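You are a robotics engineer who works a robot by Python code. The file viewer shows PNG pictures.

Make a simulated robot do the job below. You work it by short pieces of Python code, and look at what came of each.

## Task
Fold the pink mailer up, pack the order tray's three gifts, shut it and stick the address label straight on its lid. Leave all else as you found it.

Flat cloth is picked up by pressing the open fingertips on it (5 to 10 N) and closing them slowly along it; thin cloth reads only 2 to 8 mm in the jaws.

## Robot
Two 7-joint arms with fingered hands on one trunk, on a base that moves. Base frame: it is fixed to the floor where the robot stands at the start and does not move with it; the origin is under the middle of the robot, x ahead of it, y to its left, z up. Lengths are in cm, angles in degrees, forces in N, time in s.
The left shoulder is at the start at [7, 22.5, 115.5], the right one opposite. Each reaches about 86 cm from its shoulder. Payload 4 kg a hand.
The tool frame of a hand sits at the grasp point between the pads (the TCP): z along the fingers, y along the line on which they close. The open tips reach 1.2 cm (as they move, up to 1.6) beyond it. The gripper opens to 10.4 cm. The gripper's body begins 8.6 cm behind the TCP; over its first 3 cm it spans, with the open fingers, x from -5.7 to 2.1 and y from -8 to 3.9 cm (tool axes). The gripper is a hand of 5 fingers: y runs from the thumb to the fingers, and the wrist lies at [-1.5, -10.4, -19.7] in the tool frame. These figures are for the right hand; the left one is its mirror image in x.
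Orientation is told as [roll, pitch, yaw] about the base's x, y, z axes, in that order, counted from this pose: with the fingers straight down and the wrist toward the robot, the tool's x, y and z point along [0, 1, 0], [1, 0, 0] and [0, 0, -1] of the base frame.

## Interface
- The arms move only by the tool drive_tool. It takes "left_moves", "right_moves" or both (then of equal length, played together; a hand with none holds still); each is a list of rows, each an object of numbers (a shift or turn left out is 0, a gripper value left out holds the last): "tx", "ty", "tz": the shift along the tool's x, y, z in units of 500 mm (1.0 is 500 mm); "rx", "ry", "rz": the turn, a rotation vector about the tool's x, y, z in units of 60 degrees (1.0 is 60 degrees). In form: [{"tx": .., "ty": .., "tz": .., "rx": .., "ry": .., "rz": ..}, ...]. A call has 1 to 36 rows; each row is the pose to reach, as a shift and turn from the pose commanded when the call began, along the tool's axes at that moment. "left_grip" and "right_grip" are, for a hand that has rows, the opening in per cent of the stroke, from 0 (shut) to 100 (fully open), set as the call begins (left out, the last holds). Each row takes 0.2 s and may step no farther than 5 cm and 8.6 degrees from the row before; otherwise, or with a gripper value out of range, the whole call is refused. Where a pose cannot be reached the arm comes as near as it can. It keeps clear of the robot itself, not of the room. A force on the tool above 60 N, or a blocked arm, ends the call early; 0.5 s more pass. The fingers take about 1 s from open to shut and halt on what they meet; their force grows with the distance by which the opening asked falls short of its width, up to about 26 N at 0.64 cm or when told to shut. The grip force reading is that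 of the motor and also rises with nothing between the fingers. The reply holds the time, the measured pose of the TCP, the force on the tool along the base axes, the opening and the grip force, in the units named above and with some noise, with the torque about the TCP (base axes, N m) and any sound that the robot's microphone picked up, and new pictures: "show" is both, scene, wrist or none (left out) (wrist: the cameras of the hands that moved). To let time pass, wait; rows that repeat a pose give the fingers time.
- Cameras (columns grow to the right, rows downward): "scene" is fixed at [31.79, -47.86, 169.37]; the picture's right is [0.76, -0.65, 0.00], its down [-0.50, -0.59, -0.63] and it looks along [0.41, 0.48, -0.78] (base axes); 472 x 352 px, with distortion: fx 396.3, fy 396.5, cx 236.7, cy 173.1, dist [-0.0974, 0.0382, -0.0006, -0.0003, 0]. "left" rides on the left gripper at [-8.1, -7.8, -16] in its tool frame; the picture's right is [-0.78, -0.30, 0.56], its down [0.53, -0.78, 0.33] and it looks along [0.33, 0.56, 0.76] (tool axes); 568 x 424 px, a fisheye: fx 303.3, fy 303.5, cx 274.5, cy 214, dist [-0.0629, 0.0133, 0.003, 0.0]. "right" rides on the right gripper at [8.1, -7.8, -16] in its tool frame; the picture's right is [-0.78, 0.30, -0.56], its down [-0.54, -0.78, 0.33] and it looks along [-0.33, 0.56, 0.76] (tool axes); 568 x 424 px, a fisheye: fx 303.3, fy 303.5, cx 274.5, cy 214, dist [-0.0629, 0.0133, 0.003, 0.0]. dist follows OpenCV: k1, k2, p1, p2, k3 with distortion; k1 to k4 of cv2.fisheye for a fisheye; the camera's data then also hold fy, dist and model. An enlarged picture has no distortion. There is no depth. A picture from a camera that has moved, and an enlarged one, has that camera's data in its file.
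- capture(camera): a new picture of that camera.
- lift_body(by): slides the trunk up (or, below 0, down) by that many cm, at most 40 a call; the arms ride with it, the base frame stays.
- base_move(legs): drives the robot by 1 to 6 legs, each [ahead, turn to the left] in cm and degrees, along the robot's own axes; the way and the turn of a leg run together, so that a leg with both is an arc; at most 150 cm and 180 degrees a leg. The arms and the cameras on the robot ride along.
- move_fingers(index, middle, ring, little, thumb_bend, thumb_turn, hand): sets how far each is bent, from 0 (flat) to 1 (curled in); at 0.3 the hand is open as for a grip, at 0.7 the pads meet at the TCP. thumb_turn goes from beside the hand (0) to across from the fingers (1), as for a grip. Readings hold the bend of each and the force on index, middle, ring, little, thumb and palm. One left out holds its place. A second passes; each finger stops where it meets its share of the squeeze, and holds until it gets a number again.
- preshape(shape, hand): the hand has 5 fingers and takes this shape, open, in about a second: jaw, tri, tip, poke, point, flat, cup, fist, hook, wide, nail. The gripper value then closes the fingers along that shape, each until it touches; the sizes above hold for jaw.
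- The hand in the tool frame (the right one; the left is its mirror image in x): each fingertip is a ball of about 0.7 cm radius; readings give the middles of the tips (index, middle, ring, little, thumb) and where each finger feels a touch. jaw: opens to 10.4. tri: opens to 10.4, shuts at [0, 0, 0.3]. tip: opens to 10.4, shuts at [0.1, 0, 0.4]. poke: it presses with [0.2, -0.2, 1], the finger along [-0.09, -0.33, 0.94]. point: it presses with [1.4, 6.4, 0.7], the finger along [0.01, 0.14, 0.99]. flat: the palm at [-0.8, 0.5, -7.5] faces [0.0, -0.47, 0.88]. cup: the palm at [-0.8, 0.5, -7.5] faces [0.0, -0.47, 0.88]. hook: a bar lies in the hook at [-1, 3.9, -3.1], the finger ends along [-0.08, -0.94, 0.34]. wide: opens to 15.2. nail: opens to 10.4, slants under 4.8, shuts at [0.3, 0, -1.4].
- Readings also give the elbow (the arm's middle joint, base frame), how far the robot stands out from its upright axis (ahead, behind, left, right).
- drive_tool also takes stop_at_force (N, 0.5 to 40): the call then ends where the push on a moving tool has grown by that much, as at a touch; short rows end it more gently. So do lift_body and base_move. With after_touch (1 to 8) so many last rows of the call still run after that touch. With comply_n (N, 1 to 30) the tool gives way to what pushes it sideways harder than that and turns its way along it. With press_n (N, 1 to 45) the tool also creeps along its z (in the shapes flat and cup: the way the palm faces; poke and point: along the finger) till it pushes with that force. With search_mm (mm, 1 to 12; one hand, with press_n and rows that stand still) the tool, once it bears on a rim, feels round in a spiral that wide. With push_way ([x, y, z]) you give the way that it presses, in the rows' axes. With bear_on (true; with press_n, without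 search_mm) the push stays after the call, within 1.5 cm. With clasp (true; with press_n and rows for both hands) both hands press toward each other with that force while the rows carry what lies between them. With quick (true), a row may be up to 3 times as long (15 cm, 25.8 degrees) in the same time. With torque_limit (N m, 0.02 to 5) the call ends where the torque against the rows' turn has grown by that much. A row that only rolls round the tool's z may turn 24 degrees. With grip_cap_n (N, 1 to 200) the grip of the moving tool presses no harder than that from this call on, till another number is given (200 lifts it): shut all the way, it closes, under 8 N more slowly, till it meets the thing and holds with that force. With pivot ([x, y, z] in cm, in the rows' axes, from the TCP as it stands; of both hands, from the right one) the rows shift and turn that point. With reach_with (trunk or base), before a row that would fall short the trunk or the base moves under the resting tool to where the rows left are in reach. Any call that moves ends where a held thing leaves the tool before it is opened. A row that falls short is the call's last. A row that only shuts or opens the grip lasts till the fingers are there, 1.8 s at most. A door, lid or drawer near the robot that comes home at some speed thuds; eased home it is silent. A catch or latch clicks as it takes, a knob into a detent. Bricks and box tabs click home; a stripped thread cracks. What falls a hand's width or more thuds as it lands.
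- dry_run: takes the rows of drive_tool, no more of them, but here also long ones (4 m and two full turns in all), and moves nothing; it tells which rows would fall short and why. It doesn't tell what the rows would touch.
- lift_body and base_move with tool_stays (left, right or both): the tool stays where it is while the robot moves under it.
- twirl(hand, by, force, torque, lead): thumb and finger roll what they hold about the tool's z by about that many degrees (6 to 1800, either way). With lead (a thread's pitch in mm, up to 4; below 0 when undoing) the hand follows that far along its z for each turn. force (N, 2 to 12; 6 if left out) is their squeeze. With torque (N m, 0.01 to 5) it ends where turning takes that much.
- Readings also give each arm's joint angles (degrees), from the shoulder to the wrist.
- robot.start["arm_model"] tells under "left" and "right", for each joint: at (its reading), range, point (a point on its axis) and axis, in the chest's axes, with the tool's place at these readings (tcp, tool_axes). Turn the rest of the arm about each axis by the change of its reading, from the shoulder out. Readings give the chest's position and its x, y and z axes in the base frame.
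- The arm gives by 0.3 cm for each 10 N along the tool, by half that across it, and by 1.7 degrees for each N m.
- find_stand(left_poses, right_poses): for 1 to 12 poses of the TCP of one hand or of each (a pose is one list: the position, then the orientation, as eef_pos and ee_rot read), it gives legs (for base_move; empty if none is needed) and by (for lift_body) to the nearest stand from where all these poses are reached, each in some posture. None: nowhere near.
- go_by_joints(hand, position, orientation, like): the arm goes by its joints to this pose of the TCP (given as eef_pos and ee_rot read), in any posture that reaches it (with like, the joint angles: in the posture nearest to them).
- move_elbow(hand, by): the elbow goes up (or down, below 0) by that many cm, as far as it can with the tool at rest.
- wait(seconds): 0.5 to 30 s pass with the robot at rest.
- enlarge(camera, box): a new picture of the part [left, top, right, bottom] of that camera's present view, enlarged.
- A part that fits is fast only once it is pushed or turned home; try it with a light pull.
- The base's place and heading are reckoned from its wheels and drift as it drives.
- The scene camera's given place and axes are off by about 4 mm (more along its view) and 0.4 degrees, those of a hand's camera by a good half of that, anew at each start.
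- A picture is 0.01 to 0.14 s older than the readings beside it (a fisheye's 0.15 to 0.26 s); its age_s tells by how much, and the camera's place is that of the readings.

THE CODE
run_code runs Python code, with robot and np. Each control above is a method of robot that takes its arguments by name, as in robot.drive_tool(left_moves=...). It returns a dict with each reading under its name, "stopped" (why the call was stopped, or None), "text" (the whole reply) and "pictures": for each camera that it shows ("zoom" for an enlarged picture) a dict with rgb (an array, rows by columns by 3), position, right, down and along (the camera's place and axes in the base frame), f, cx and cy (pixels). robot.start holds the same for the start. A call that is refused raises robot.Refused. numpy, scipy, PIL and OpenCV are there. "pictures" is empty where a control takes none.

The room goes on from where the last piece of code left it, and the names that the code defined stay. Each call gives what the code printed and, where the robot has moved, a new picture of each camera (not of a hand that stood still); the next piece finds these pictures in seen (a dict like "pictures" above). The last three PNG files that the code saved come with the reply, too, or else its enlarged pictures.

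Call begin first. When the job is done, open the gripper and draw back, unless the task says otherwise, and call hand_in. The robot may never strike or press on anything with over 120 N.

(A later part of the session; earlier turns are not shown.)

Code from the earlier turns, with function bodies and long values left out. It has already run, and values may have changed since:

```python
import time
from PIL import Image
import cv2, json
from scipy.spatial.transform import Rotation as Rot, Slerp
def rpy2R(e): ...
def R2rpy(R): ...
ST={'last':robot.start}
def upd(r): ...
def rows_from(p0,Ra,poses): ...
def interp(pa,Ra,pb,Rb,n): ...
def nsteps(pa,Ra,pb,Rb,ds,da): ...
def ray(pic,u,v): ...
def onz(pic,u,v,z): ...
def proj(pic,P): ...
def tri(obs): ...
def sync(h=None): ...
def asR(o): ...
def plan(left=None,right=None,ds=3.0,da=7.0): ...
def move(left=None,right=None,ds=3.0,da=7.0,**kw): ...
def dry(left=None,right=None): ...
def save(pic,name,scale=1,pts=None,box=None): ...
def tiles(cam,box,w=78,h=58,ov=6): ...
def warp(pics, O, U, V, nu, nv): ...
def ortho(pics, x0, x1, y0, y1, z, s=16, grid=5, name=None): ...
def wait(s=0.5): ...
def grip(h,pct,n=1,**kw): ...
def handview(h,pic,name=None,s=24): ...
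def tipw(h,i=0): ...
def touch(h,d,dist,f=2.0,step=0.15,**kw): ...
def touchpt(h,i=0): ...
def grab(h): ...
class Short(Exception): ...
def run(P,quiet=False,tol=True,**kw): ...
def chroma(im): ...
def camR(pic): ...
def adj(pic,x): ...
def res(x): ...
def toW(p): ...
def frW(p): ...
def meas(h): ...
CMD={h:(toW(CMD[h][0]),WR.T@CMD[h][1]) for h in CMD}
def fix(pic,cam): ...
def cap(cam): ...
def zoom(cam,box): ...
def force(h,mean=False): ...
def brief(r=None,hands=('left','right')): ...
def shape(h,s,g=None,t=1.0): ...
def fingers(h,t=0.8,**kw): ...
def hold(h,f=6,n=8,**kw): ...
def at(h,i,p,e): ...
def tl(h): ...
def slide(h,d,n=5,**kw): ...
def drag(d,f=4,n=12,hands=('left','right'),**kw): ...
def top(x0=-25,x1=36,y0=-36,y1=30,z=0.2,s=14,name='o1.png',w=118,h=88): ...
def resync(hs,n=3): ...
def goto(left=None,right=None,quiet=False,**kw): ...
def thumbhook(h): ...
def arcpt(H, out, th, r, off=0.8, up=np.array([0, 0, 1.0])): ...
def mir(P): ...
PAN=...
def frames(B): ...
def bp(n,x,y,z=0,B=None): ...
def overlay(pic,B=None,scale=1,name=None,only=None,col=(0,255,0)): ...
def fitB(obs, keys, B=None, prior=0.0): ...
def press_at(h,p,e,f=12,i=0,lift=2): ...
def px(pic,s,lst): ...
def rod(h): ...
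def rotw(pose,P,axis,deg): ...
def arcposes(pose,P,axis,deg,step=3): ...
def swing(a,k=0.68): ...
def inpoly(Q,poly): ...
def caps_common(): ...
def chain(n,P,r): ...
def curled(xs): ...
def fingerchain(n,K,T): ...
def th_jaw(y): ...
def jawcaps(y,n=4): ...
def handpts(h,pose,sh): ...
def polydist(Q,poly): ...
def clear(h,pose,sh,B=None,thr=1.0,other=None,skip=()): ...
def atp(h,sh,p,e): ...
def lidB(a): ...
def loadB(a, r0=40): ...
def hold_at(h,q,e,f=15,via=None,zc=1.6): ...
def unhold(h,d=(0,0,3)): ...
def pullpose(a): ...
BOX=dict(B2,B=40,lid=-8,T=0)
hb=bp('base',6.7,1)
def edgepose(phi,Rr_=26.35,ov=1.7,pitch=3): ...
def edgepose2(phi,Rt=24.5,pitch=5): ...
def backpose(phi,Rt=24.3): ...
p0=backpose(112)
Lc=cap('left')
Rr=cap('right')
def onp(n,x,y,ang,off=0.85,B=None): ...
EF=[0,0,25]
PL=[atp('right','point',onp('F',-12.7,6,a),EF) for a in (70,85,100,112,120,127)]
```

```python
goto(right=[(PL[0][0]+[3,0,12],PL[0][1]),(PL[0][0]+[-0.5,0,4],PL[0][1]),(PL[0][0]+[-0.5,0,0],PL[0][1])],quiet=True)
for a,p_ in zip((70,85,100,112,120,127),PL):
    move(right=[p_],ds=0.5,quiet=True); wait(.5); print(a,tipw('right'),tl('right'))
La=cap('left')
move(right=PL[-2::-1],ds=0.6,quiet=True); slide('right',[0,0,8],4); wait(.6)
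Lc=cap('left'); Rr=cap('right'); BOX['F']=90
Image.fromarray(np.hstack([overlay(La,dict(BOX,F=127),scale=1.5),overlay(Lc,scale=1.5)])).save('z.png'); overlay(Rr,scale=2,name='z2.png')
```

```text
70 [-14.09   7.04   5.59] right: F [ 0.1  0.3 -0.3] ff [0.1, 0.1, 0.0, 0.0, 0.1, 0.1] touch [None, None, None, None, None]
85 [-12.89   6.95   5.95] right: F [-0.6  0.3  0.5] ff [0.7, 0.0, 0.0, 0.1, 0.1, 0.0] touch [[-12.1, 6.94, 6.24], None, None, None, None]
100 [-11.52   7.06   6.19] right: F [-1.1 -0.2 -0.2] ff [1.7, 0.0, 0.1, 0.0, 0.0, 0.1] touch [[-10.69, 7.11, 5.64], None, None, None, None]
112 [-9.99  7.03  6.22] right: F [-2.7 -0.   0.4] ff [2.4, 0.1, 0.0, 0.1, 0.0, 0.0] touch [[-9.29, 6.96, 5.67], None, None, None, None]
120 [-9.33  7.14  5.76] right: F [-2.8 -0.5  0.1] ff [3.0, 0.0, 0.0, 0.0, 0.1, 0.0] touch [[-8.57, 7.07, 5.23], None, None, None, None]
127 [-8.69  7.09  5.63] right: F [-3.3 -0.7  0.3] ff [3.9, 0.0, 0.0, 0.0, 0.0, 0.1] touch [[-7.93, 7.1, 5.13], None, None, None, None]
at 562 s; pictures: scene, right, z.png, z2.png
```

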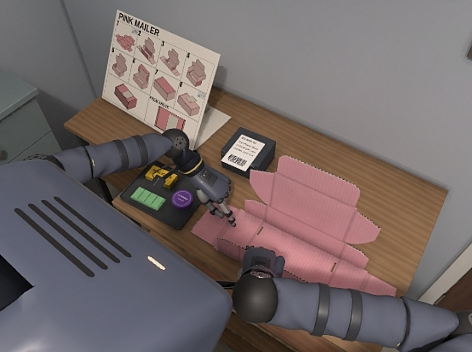

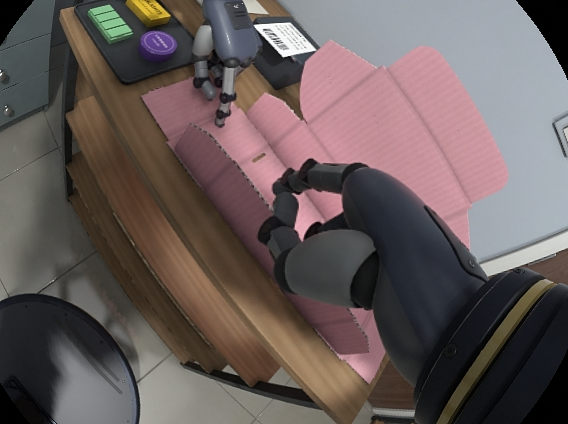

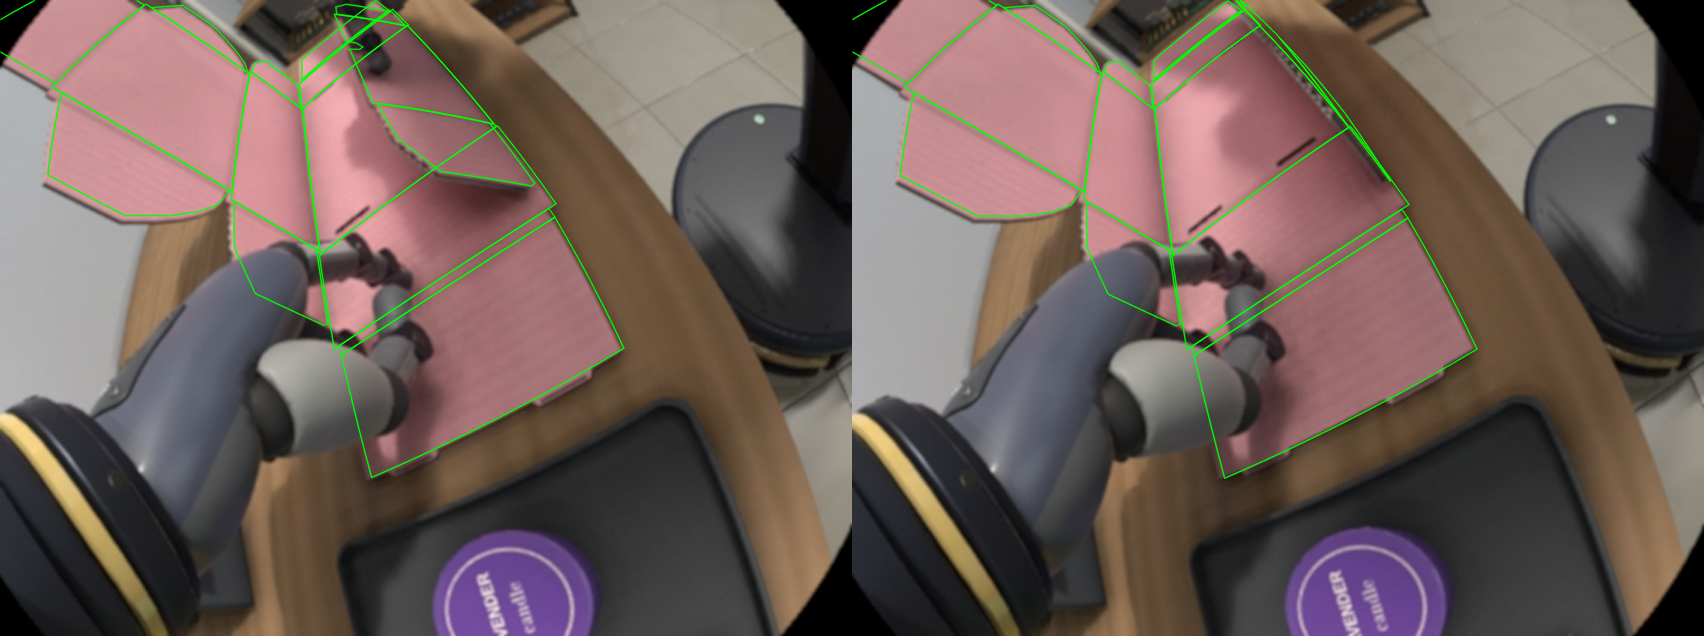

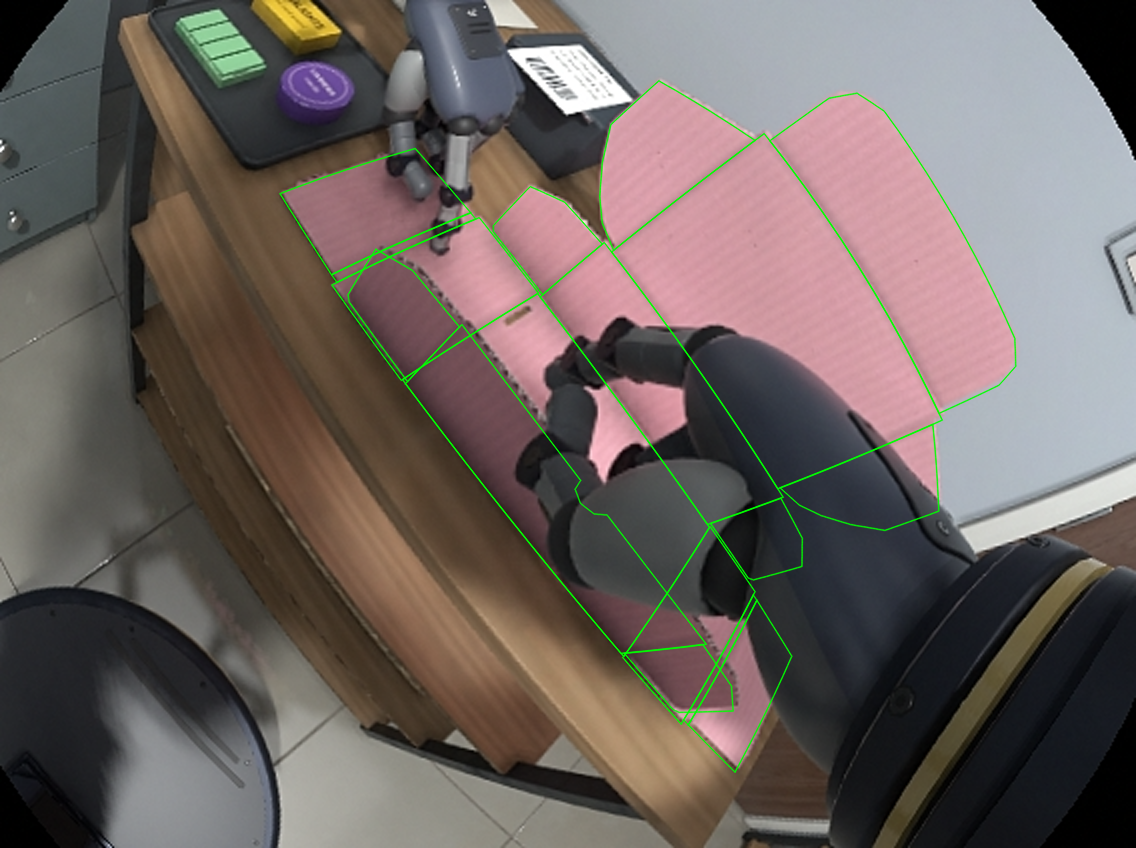

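```python
def inp(n,x,y,ang,off=0.8,B=None): return bp(n,x,y,off,dict(B or BOX,**{n:ang}))
pa=atp('right','point',inp('F',-13.3,4,105),[0,8,10]); pb=atp('right','point',inp('F',-13.3,4,88.5),[0,8,10])
goto(right=[(pa[0]+[0,0,5],pa[1]),pa],quiet=True); move(right=[pb],ds=0.25,quiet=True); wait(.5); print(tipw('right'),tl('right'))
move(right=[pa],ds=0.4,quiet=True); slide('right',[0,0,8],4); wait(.6)
Lc=cap('left'); BOX['F']=89; overlay(Lc,scale=2,name='z.png')
EAR={'FL':(-1,1),'FR':(-1,-1),'BL':(1,1),'BR':(1,-1)}
def earpt(n,a,zz=3.5,r=5.2,B=None):
    sx,sy=EAR[n]; return onp(n,sx*(6.7+zz),sy*(10.55+r),a,0.85,B)
def minclear(h,poses,sh,Bs,skip=('idx2',),other=None,thr=3.0,ign=()):
    w={}
    for p_,B in zip(poses,Bs):
        for k,v in clear(h,p_,sh,B,thr=thr,skip=skip,other=other).items():
            if not any(k.startswith(a) and k.endswith(b) for a,b in ign): w[k]=min(w.get(k,9),v)
    return dict(sorted(w.items(),key=lambda kv:kv[1])[:4])
angs=[-12,15,40,65,90,110,125]
for n in ('BR','FR'):
  for sh,pit in (('rod',51),('rod',40),('point',10)):
    for yaw in (-20,0,25,50):
        B0=dict(BOX,BR=92 if n=='FR' else 0)
        ps=[atp('right',sh,earpt(n,a,3.5 if sh=='rod' else 5.0),[0,pit,yaw]) for a in angs]
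        print(n,sh,pit,yaw,minclear('right',ps,sh,[dict(B0,**{n:max(a,0)}) for a in angs],ign=(('idx1',n),)))
```

```text
[-10.36   5.04   6.23] right: F [ 0.  -0.3 -0.5] ff [0.1, 0.0, 0.0, 0.0, 0.0, 0.0] touch [None, None, None, None, None]
BR rod 51 -20 {'cam-T': -1.4, 'palm-DR': -1.4, 'thumb0-DR': -0.5, 'stalk-T': -0.0}
BR rod 51 0 {'cam-T': -1.5, 'palm-DR': -1.2, 'thumb0-DR': -0.5, 'stalk-T': -0.2}
BR rod 51 25 {'palm-DR': -0.9, 'thumb0-DR': -0.4, 'cam-T': -0.1, 'idx0-DR': -0.1}
BR rod 51 50 {'palm-DR': -1.2, 'idx0-DR': -0.1, 'idx0-BR': 0.1, 'thumb0-DR': 0.1}
BR rod 40 -20 {'cam-T': -1.6, 'palm-DR': -1.3, 'idx0-DR': -1.0, 'stalk-T': -0.4}
BR rod 40 0 {'palm-DR': -1.4, 'idx0-DR': -0.7, 'idx0-BR': 0.7, 'curl0-DR': 1.0}
BR rod 40 25 {'palm-DR': -1.0, 'idx0-DR': -0.1, 'idx0-BR': 0.6, 'curl0-DR': 1.6}
BR rod 40 50 {'palm-DR': -0.3, 'idx0-DR': 0.4, 'idx0-BR': 0.6, 'curl0-DR': 1.4}
BR point 10 -20 {'idx0-DR': -1.0, 'palm-DR': -0.9, 'curl0-DR': 0.3, 'thumb2-BR': 0.7}
BR point 10 0 {'idx0-DR': -1.0, 'palm-DR': -1.0, 'curl0-DR': 0.8, 'thumb2-BR': 0.9}
BR point 10 25 {'palm-DR': -0.6, 'idx0-DR': -0.5, 'idx1-DR': 1.2, 'thumb2-BR': 1.4}
BR point 10 50 {'palm-DR': 0.0, 'idx0-DR': 0.1, 'idx1-DR': 1.1, 'curl0-DR': 1.2}
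FR rod 51 -20 {'idx0-FR': 0.6, 'idx1-BR': 0.7, 'thumb2-FR': 1.2, 'thumb2-F': 1.3}
FR rod 51 0 {'idx0-FR': 0.5, 'idx1-BR': 0.8, 'thumb2-F': 1.0, 'thumb2-FR': 1.2}
FR rod 51 25 {'idx0-FR': 0.3, 'idx1-BR': 0.8, 'thumb2-F': 1.1, 'thumb2-FR': 1.3}
FR rod 51 50 {'idx0-FR': 0.1, 'idx1-BR': 0.9, 'idx0-BR': 1.5, 'thumb2-F': 1.6}
FR rod 40 -20 {'thumb2-F': 0.1, 'thumb2-FR': 0.4, 'idx0-FR': 0.7, 'curl0-F': 0.9}
FR rod 40 0 {'thumb2-F': 0.0, 'thumb2-FR': 0.3, 'idx0-FR': 0.6, 'curl0-F': 0.9}
FR rod 40 25 {'thumb2-F': 0.0, 'thumb2-FR': 0.4, 'idx0-FR': 0.6, 'idx1-BR': 1.2}
FR rod 40 50 {'idx0-FR': 0.5, 'thumb2-F': 0.9, 'thumb2-FR': 1.0, 'idx1-BR': 1.2}
FR point 10 -20 {'thumb1-F': 0.7, 'thumb2-FR': 0.8, 'thumb2-F': 0.8, 'thumb1-FR': 0.9}
FR point 10 0 {'thumb1-F': 0.5, 'thumb2-FR': 0.7, 'thumb2-F': 0.7, 'thumb1-FR': 0.8}
FR point 10 25 {'thumb1-F': 0.6, 'thumb2-FR': 0.7, 'thumb2-F': 0.7, 'thumb1-FR': 0.8}
FR point 10 50 {'thumb2-FR': 1.0, 'thumb1-F': 1.2, 'thumb1-FR': 1.3, 'thumb2-F': 1.4}
at 571 s; pictures: scene, right, left, z.png
```

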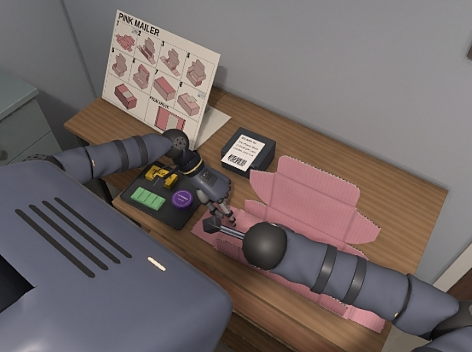

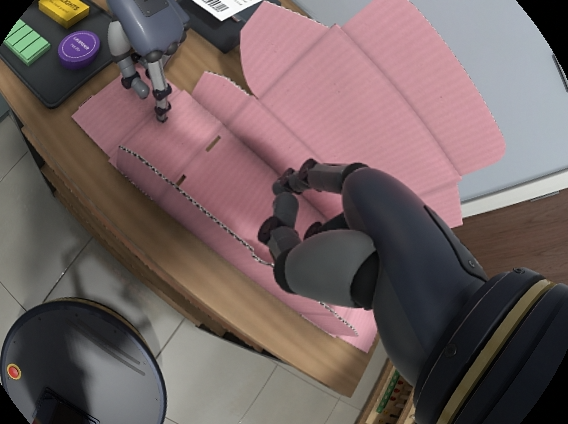

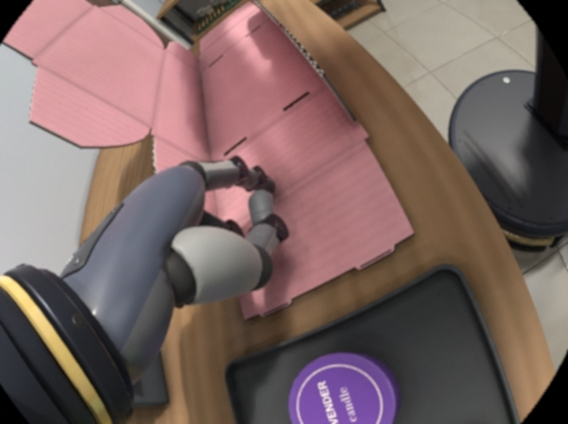

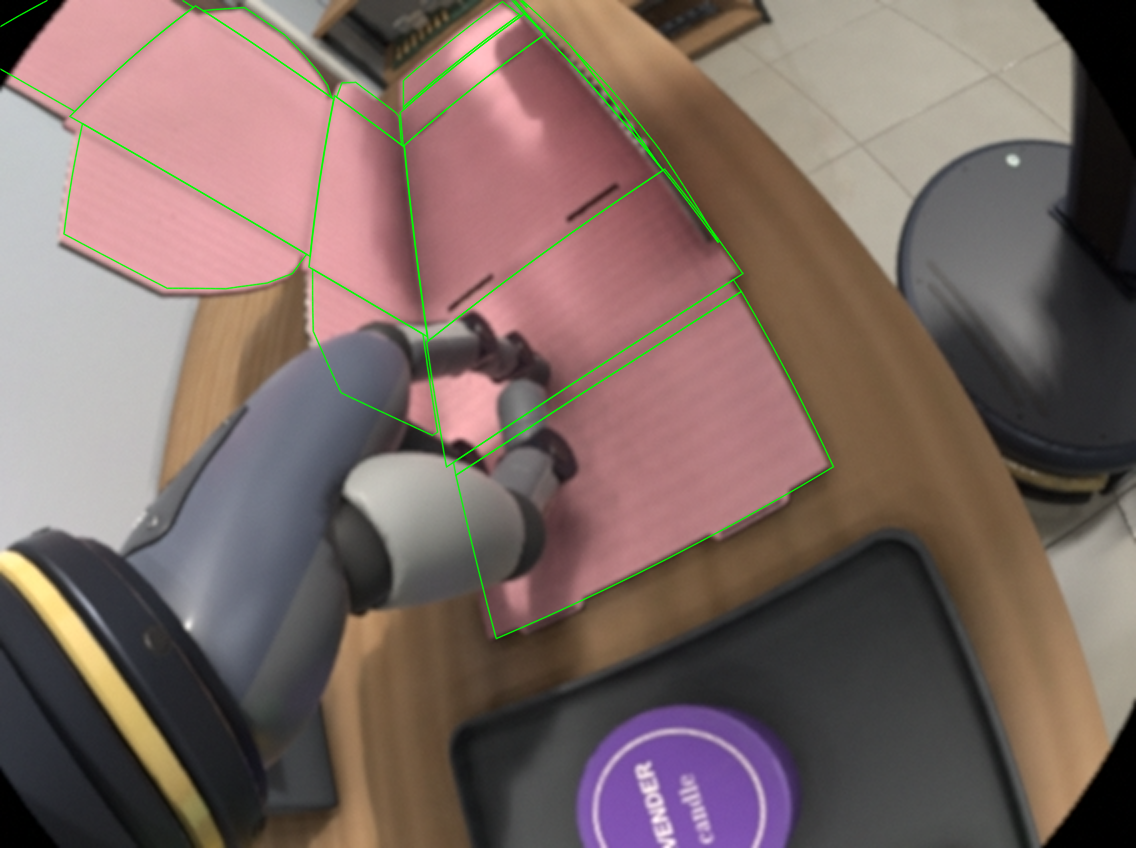

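```python
BOX['F']=90
def ori(pit,yaw,lean=0,leanx=0):
    # pitch, yaw, then a lean about the work frame's x (and y) axis
    return Rot.from_euler('xy',[lean,leanx],degrees=True).as_matrix()@rpy2R([0,pit,yaw])
res_=[]
for n in ('BR','FR'):
  for sh,pit in (('rod',51),('rod',38),('point',0)):
    for yaw in (0,30):
      for lean in (20,32):
        B0=dict(BOX,BR=92 if n=='FR' else 0)
        ps=[atp('right',sh,earpt(n,a,3.5 if sh=='rod' else 4.5),ori(pit,yaw,lean)) for a in angs]
        print(n,sh,pit,yaw,lean,minclear('right',ps,sh,[dict(B0,**{n:max(a,0)}) for a in angs],ign=(('idx1',n),)))
```

```text
BR rod 51 0 20 {'idx0-BR': 0.7, 'palm-DR': 1.9, 'idx0-DR': 2.3, 'thumb0-DR': 2.5}
BR rod 51 0 32 {'idx0-BR': 1.2, 'thumb2-BR': 3.0, 'idx0-B': 3.0}
BR rod 51 30 20 {'idx0-BR': 0.5, 'palm-DR': 1.2, 'curl0-DR': 2.0, 'idx0-DR': 2.3}
BR rod 51 30 32 {'idx0-BR': 0.9, 'palm-DR': 2.3, 'thumb1-FR': 2.7, 'thumb2-FR': 2.9}
BR rod 38 0 20 {'idx0-BR': 1.2, 'thumb1-F': 1.4, 'thumb1-FR': 1.6, 'thumb2-F': 1.6}
BR rod 38 0 32 {'curl1-FR': 0.9, 'curl2-FR': 0.9, 'idx0-BR': 1.3, 'thumb1-FR': 1.4}
BR rod 38 30 20 {'idx0-BR': 1.2, 'thumb1-FR': 1.4, 'thumb2-FR': 1.6, 'thumb1-F': 2.3}
BR rod 38 30 32 {'thumb1-FR': 1.1, 'idx0-BR': 1.3, 'thumb2-FR': 1.3, 'thumb0-FR': 1.9}
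BR point 0 0 20 {'thumb0-F': 0.8, 'thumb2-BR': 0.9, 'thumb0-FR': 1.0, 'curl1-FR': 1.1}
BR point 0 0 32 {'thumb0-F': 0.4, 'thumb0-FR': 0.6, 'curl2-FR': 0.6, 'thumb2-BR': 0.9}
BR point 0 30 20 {'thumb0-FR': 0.5, 'thumb2-BR': 0.9, 'thumb1-FR': 1.4, 'thumb0-F': 1.7}
BR point 0 30 32 {'thumb0-FR': -0.0, 'thumb2-BR': 0.8, 'thumb1-FR': 0.9, 'idx0-BR': 1.9}
FR rod 51 0 20 {'idx1-BR': 0.5, 'thumb2-F': 0.8, 'idx0-FR': 0.9, 'thumb2-FR': 1.0}
FR rod 51 0 32 {'thumb2-F': 0.4, 'thumb2-FR': 0.6, 'idx1-BR': 0.6, 'idx0-FR': 1.0}
FR rod 51 30 20 {'idx1-BR': 0.6, 'thumb2-F': 0.6, 'thumb2-FR': 0.7, 'idx0-FR': 0.8}
FR rod 51 30 32 {'idx1-BR': 0.6, 'idx0-FR': 1.0, 'thumb2-F': 1.0, 'thumb2-FR': 1.0}
FR rod 38 0 20 {'thumb2-F': -0.3, 'thumb2-FR': -0.0, 'curl0-F': 0.5, 'curl1-F': 0.5}
FR rod 38 0 32 {'thumb2-F': -0.2, 'thumb2-FR': -0.1, 'idx1-BR': 1.0, 'curl0-F': 1.2}
FR rod 38 30 20 {'thumb2-F': 0.2, 'thumb2-FR': 0.2, 'idx1-BR': 1.0, 'idx0-FR': 1.2}
FR rod 38 30 32 {'thumb2-F': 0.8, 'thumb2-FR': 0.8, 'idx1-BR': 1.0, 'idx0-FR': 1.4}
FR point 0 0 20 {'thumb1-F': -0.8, 'thumb2-F': -0.7, 'thumb2-FR': -0.5, 'thumb1-FR': -0.4}
FR point 0 0 32 {'thumb1-FR': -0.9, 'thumb1-F': -0.8, 'thumb2-FR': -0.8, 'thumb2-F': -0.7}
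FR point 0 30 20 {'thumb1-F': -0.5, 'thumb1-FR': -0.5, 'thumb2-F': -0.3, 'thumb2-FR': -0.3}
FR point 0 30 32 {'thumb1-F': -0.2, 'thumb1-FR': -0.2, 'thumb2-F': -0.1, 'thumb2-FR': -0.1}
at 571 s; pictures: none, as the robot has not moved
```

```python
move(right=[([-8,-24,22],[0,20,10])],quiet=True); rod('right')
unhold('left',(0,0.3,3))
q=bp('base',-2.0,4.5); l1=atp('left','point',[q[0],q[1],0.8],[0,0,-80]); print(clear('left',l1,'point',thr=2,skip=('idx2',)))
hold_at('left',q,[0,0,-80],15,via=[at('left',0,[q[0],q[1]+6,5],[0,0,-80])])
OE=ori(51,0,25)
ps=[atp('right','rod',earpt('BR',a,3.2),OE) for a in angs]
print(minclear('right',ps,'rod',[dict(BOX,BR=max(a,0)) for a in angs],ign=(('idx1','BR'),),other=('left',l1,'point')))
pre=atp('right','rod',earpt('BR',-12,3.2)+[0,-4,0],OE)
r=dry(right=[(pre[0]+[0,-3,8],OE),pre]+ps)
```

```text
[[1.23, 9.64, -2.47], [-0.91, -0.67, -5.68], [-2.46, -0.97, -6.24], [-3.79, -0.97, -6.66], [1.14, 3.64, -3.43]] [0.0, 1.0, 1.0, 1.0, 1.0, 0.93]
{'idx1-base': 1.6, 'thumb0-FL': 1.8, 'idx1-table': 1.8}
  >> stopped in row 9 (left hand): the force on the tool changed by as much as was asked; the commanded pose now lies on the row's line, as far along as the tool got
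left: F [-1.1  4.3 11.9] ff [14.5, 0.1, 0.1, 0.1, 0.1, 0.0] touch [[-6.91, 5.05, 0.31], None, None, None, None]
{'idx0-BR': 0.8, 'thumb2-BR': 2.7, 'palm-DR': 2.8, 'idx0-B': 3.0}
every row is in reach
right fingertips at the last pose, as now bent (base frame): [[74.0, -29.2, 83.1], [72.0, -36.2, 91.3], [72.7, -37.7, 91.1], [73.3, -38.8, 90.9], [71.8, -32.2, 87.8]]
at 590 s; pictures: scene, right, left
```

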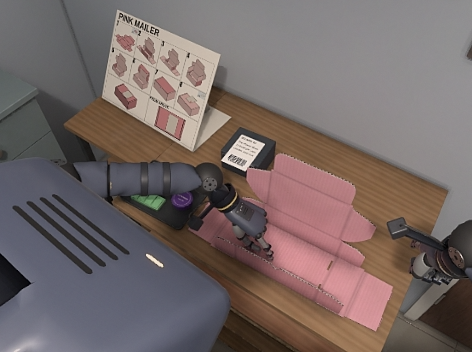

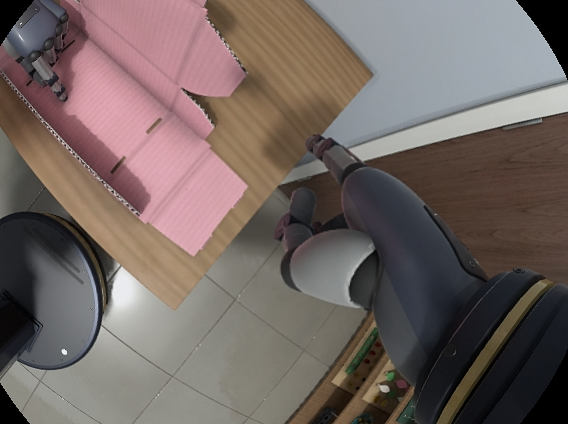

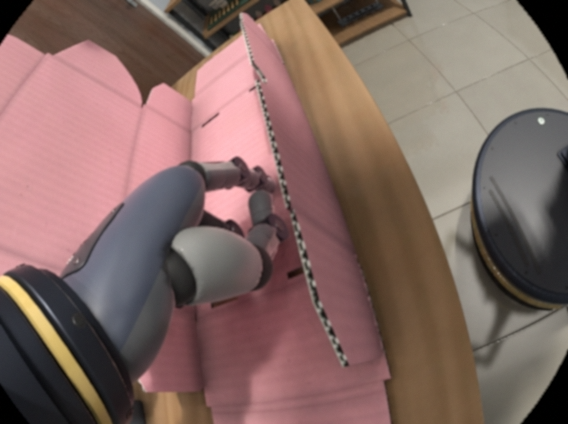

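```python
def sweep(h,n,O,angs_,zz=3.2,r=5.2,log=True):
    for a0,a1 in zip(angs_[:-1],angs_[1:]):
        k=max(1,int(abs(a1-a0)/6))
        move(**{h:[atp(h,'rod',earpt(n,a,zz,r),O) for a in np.linspace(a0,a1,k+1)[1:]]},ds=0.7,quiet=True)
        if log: wait(.5); print(a1,ST['last'][h+'_finger forces'],touchpt(h))
goto(right=[(pre[0]+[0,-3,8],OE),pre],quiet=True); move(right=[ps[0]],ds=1,quiet=True)
sweep('right','BR',OE,[-12,15,40,65,90,105,120])
Ra=cap('right')
sweep('right','BR',OE,[120,70],log=False); wait(.6)
Rr=cap('right'); BOX['BR']=92
Image.fromarray(np.hstack([overlay(Ra,dict(BOX,BR=120),scale=1.5),overlay(Rr,scale=1.5)])).save('z.png')
```

```text
!right off by 0.71 cm 0.4 deg
15 [1.1, 0.0, 0.1, 0.1, 0.0, 0.0] [  0.89 -14.07   3.42]
40 [0.4, 0.1, 0.1, 0.0, 0.0, 0.1] None
65 [1.1, 0.0, 0.1, 0.0, 0.0, 0.0] [ -2.08 -11.21   3.95]
90 [0.3, 0.1, 0.0, 0.0, 0.0, 0.0] [ -2.38 -10.06   3.26]
105 [1.0, 0.0, 0.0, 0.0, 0.0, 0.1] [-1.79 -8.34  3.3 ]
120 [0.8, 0.0, 0.0, 0.1, 0.0, 0.0] [-3.11 -6.18  3.36]
at 610 s; pictures: scene, right, left, z.png
```

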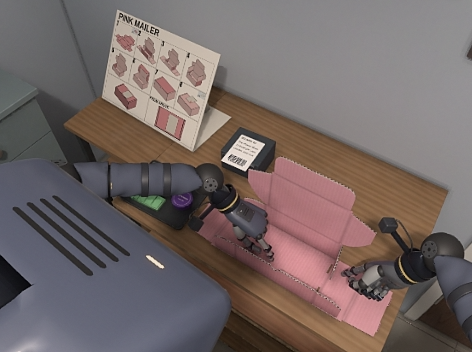

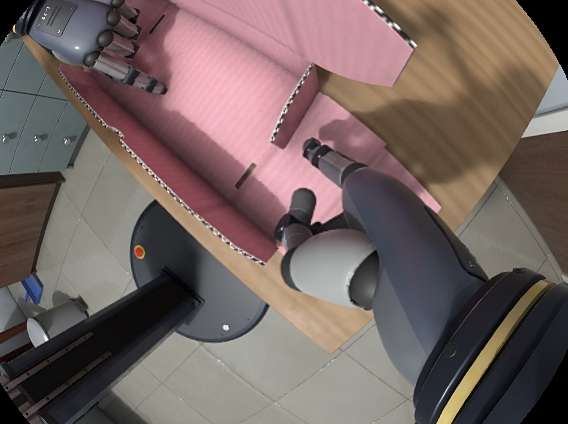

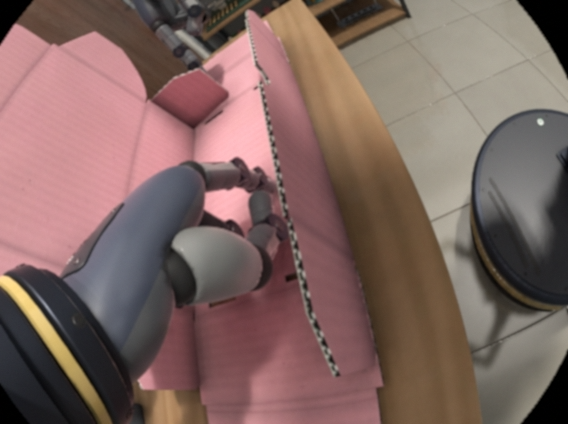

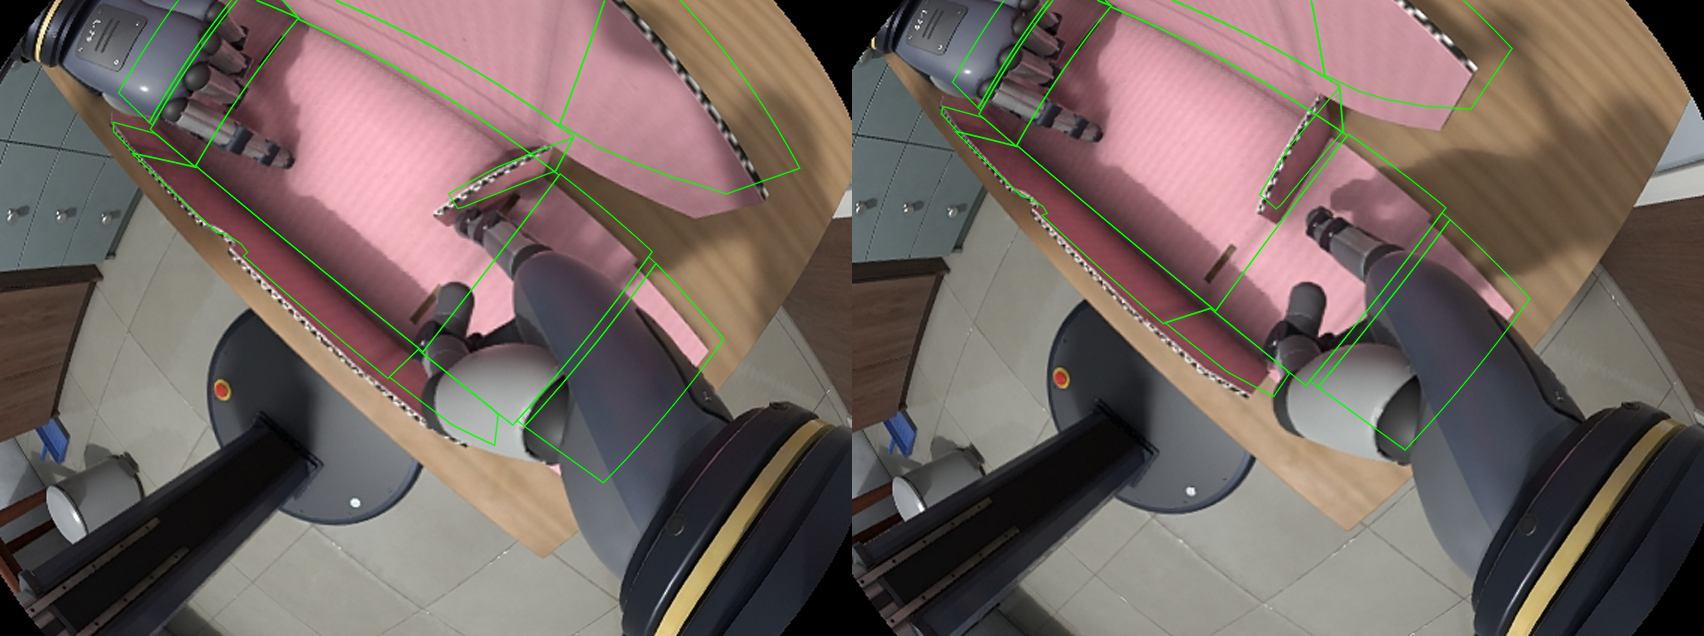

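```python
def labels(im):
    f=cv2.GaussianBlur(im,(0,0),0.7).astype(np.float32)+1; s=f.sum(2); r,g,b=f[...,0]/s,f[...,1]/s,f[...,2]/s
    pink=(r-g>0.055)&(b-g>-0.012)&(s>110); wood=(r-b>0.11)&(g-b>0.04)&(s>90)
    return pink,wood
def render(pic,B,ss=2):
    H,W=pic['rgb'].shape[:2]; m=np.zeros((H*ss,W*ss),np.uint8); F=frames(B)
    for n,(par,h,a,P) in PAN.items():
        R,t=F[n]
        for zz in (-0.09,0.09):
            Q=np.array([[x,y,zz] for x,y in P+P[:1]])@R.T+t
            if 'dist' in pic: Q=np.vstack([np.linspace(Q[i],Q[i+1],7)[:-1] for i in range(len(Q)-1)])
            if ((Q-pic['position'])@pic['along']<0.2).any(): continue
            uv=(proj(pic,Q)+.5)*ss-.5
            cv2.fillPoly(m,[np.round(np.clip(uv,-8000,8000)*16).astype(np.int32)],255,cv2.LINE_AA,4)
    return cv2.resize(m,(W,H),interpolation=cv2.INTER_AREA).astype(np.float32)/255
def fitS(pics,keys,B=None,sig=(5,2),show=None,prior=None):
    B=dict(B or BOX); x0=np.array([B.get(k,0.) for k in keys],float); sc=np.array([0.12 if k in 'xyz' else (0.5 if k in('psi','rx','ry') else 1.2) for k in keys])
    L=[labels(p['rgb']) for p in pics]; x=x0.copy()
    for sg in sig:
        Wt=[(p|w).astype(np.float32) for p,w in L]
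        def f(x):
            Bb=dict(B,**dict(zip(keys,x))); out=[]
            for pic,(p,w),wt in zip(pics,L,Wt):
                out.append(cv2.GaussianBlur((render(pic,Bb)-p)*wt,(0,0),sg)[::2,::2].ravel())
            return np.concatenate(out+[(x-x0)/sc*0.03])
        for it in range(4):
            r0=f(x); J=np.stack([(f(x+np.eye(len(x))[i]*sc[i])-f(x-np.eye(len(x))[i]*sc[i]))/2 for i in range(len(x))],1)
            d=np.linalg.solve(J.T@J+1e-2*np.eye(len(x)),-J.T@r0); x=x+np.clip(d,-8,8)*sc
            if np.abs(d).max()<0.15: break
    B.update(zip(keys,x.tolist())); print({k:round(B[k],2) for k in keys},'cost',round(float((f(x)**2).sum()),1))
    if show: Image.fromarray(np.hstack([cv2.resize(overlay(p,B,scale=2),None,fx=660/(2*p['rgb'].shape[0]),fy=660/(2*p['rgb'].shape[0]),interpolation=cv2.INTER_AREA)[:660] for p in pics[:2]])).save(show)
    return B
def SZ(): return zoom('scene',[185,150,425,340])
t0=time.time()
BOX=fitS([SZ(),cap('right'),cap('left')],['x','y','psi','F','B','lid'],show='z.png'); print(time.time()-t0)
```

```text
{'x': -4.74, 'y': 1.91, 'psi': 0.09, 'F': 90.21, 'B': 89.16, 'lid': 0.03} cost 662.4
7.869713544845581
at 610 s; pictures: z.png
```

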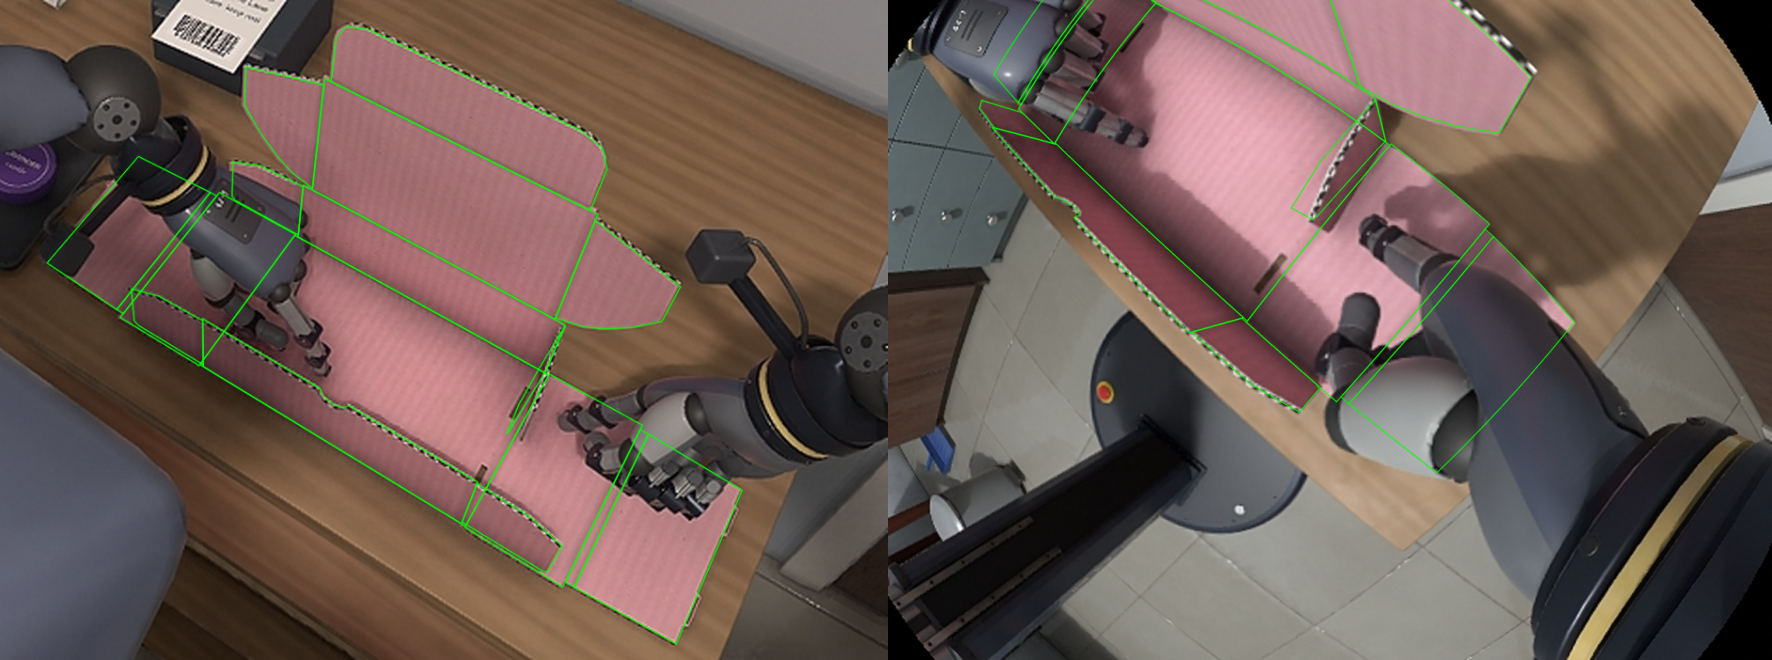

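```python
BOX['BR']=86
OF=ori(58,20,15)
ps=[atp('right','rod',earpt('FR',a,3.8),OF) for a in angs]
print(minclear('right',ps,'rod',[dict(BOX,FR=max(a,0)) for a in angs],ign=(('idx1','FR'),),other=('left',CMD['left'],'point')))
p1=atp('right','rod',bp('base',0,-22,10),OE); p2=atp('right','rod',earpt('FR',-18,3.8)+[0,-1,8],OF); p3=atp('right','rod',earpt('FR',-18,3.8),OF)
r=dry(right=[p1,p2,p3]+ps)
if 'every row is in reach' in r['text']:
    goto(right=[p1,p2,p3],quiet=True)
    sweep('right','FR',OF,[-18,15,40,65,90,105,122],zz=3.8)
    sweep('right','FR',OF,[122,70],zz=3.8,log=False); wait(.6)
    BOX['FR']=88
    BOX=fitS([SZ(),cap('right'),cap('left')],['x','y','psi','F','B'],show='z.png')
```

```text
{'idx1-BR': 0.3, 'idx0-FR': 0.7, 'idx0-BR': 1.3, 'thumb2-F': 1.6}
every row is in reach
right fingertips at the last pose, as now bent (base frame): [[69.1, -30.0, 84.1], [68.9, -35.8, 93.5], [70.1, -36.9, 93.5], [71.1, -37.7, 93.6], [67.6, -32.8, 89.3]]
15 [0.7, 0.1, 0.1, 0.0, 0.0, 0.0] [ -9.46 -13.53   4.08]
40 [0.4, 0.0, 0.1, 0.0, 0.0, 0.0] [ -8.19 -12.81   5.88]
65 [1.2, 0.1, 0.0, 0.0, 0.0, 0.0] [ -6.79 -10.04   4.16]
90 [0.5, 0.0, 0.1, 0.0, 0.0, 0.0] [-6.03 -9.43  5.39]
105 [0.8, 0.0, 0.0, 0.0, 0.0, 0.0] [-6.32 -6.08  3.85]
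122 [0.5, 0.0, 0.0, 0.1, 0.1, 0.1] [-5.68 -6.27  3.67]
{'x': -4.59, 'y': 1.96, 'psi': 0.42, 'F': 79.96, 'B': 90.78} cost 1054.3
at 630 s; pictures: scene, right, left, z.png
```

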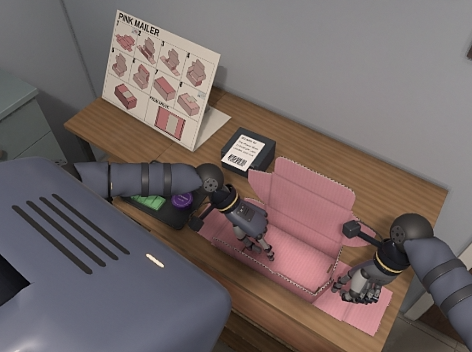

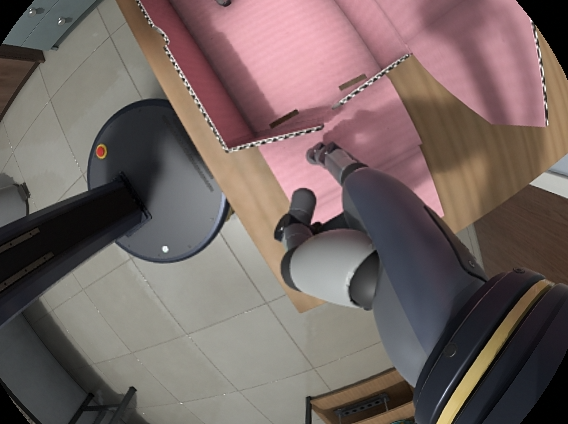

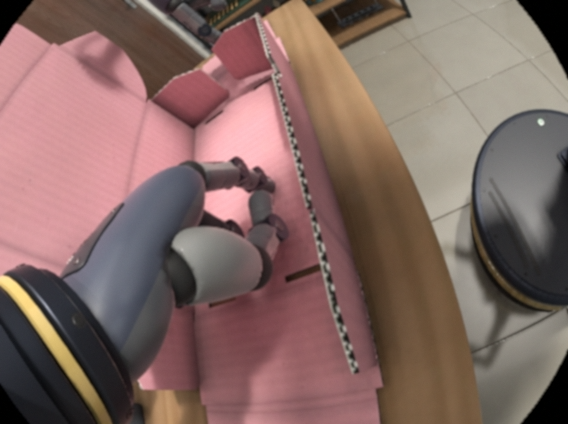

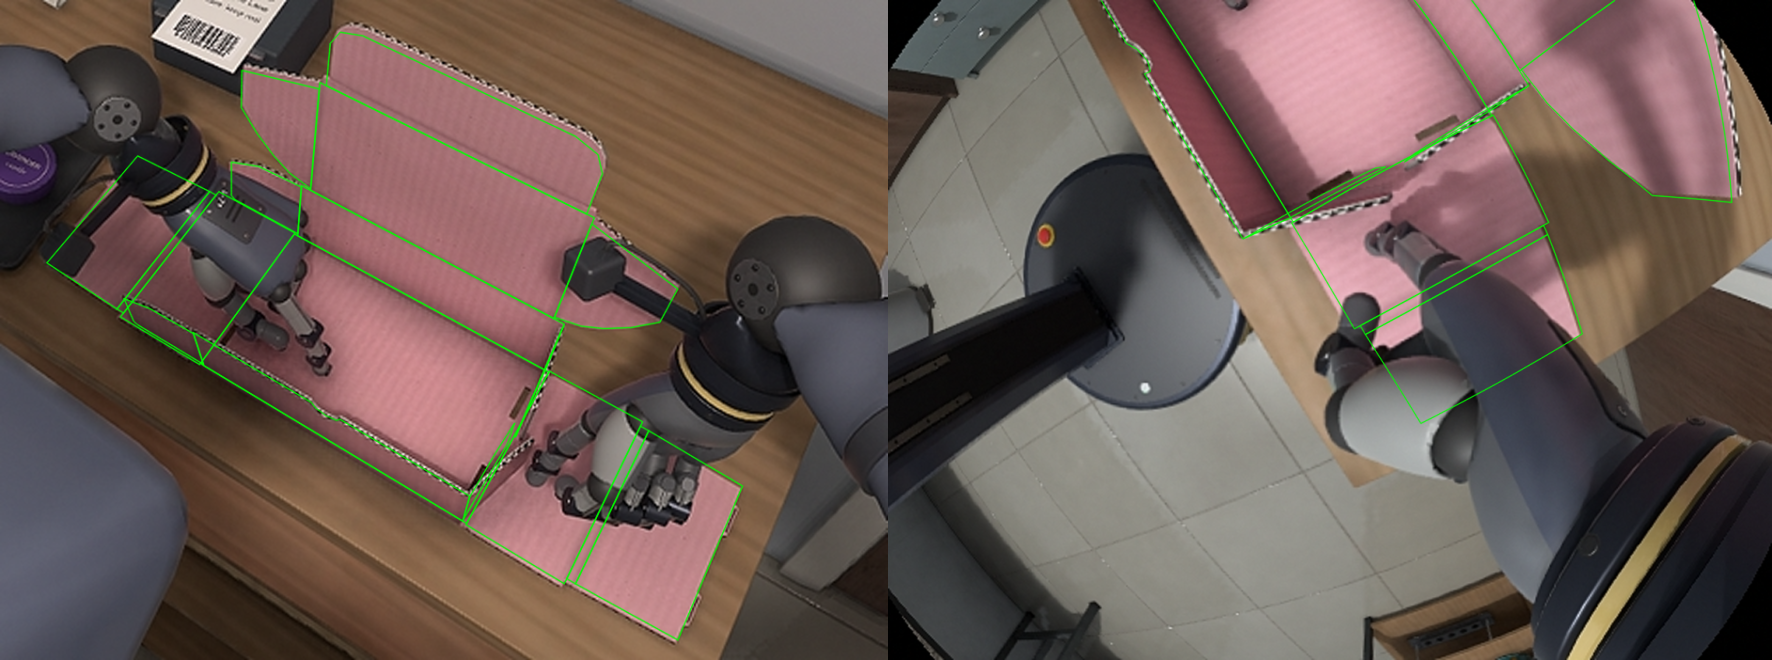

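```python
BOX.update(F=80,FR=76,B=89.2)
OF=ori(62,35,15)
A2=[70,90,105,120,133]
ps=[atp('right','rod',earpt('FR',a,3.2,4.7),OF) for a in A2]
print(minclear('right',ps,'rod',[dict(BOX,FR=max(a,76)) for a in A2],ign=(('idx1','FR'),),other=('left',CMD['left'],'point')))
move(right=[atp('right','rod',earpt('FR',60,3.2,4.7),OF)],ds=0.7,da=3,quiet=True)
sweep('right','FR',OF,[60,90,105,120,133],zz=3.2,r=4.7)
Ra=cap('right')
sweep('right','FR',OF,[133,70],zz=3.2,r=4.7,log=False); wait(.6)
Rr=cap('right'); BOX['FR']=92
Image.fromarray(np.hstack([overlay(Ra,dict(BOX,FR=133),scale=1.5),overlay(Rr,scale=1.5)])).save('z.png')
```

```text
{'idx0-FR': 0.6, 'idx1-BR': 1.4, 'idx0-BR': 1.9, 'thumb2-FR': 2.0}
90 [0.1, 0.0, 0.0, 0.0, 0.1, 0.0] None
105 [0.2, 0.0, 0.1, 0.0, 0.1, 0.0] [-7.4  -7.39  3.43]
120 [0.6, 0.0, 0.0, 0.0, 0.0, 0.0] [-8.02 -6.69  3.73]
133 [1.0, 0.1, 0.0, 0.0, 0.0, 0.0] [-7.74 -4.74  3.81]
at 641 s; pictures: scene, right, left, z.png
```

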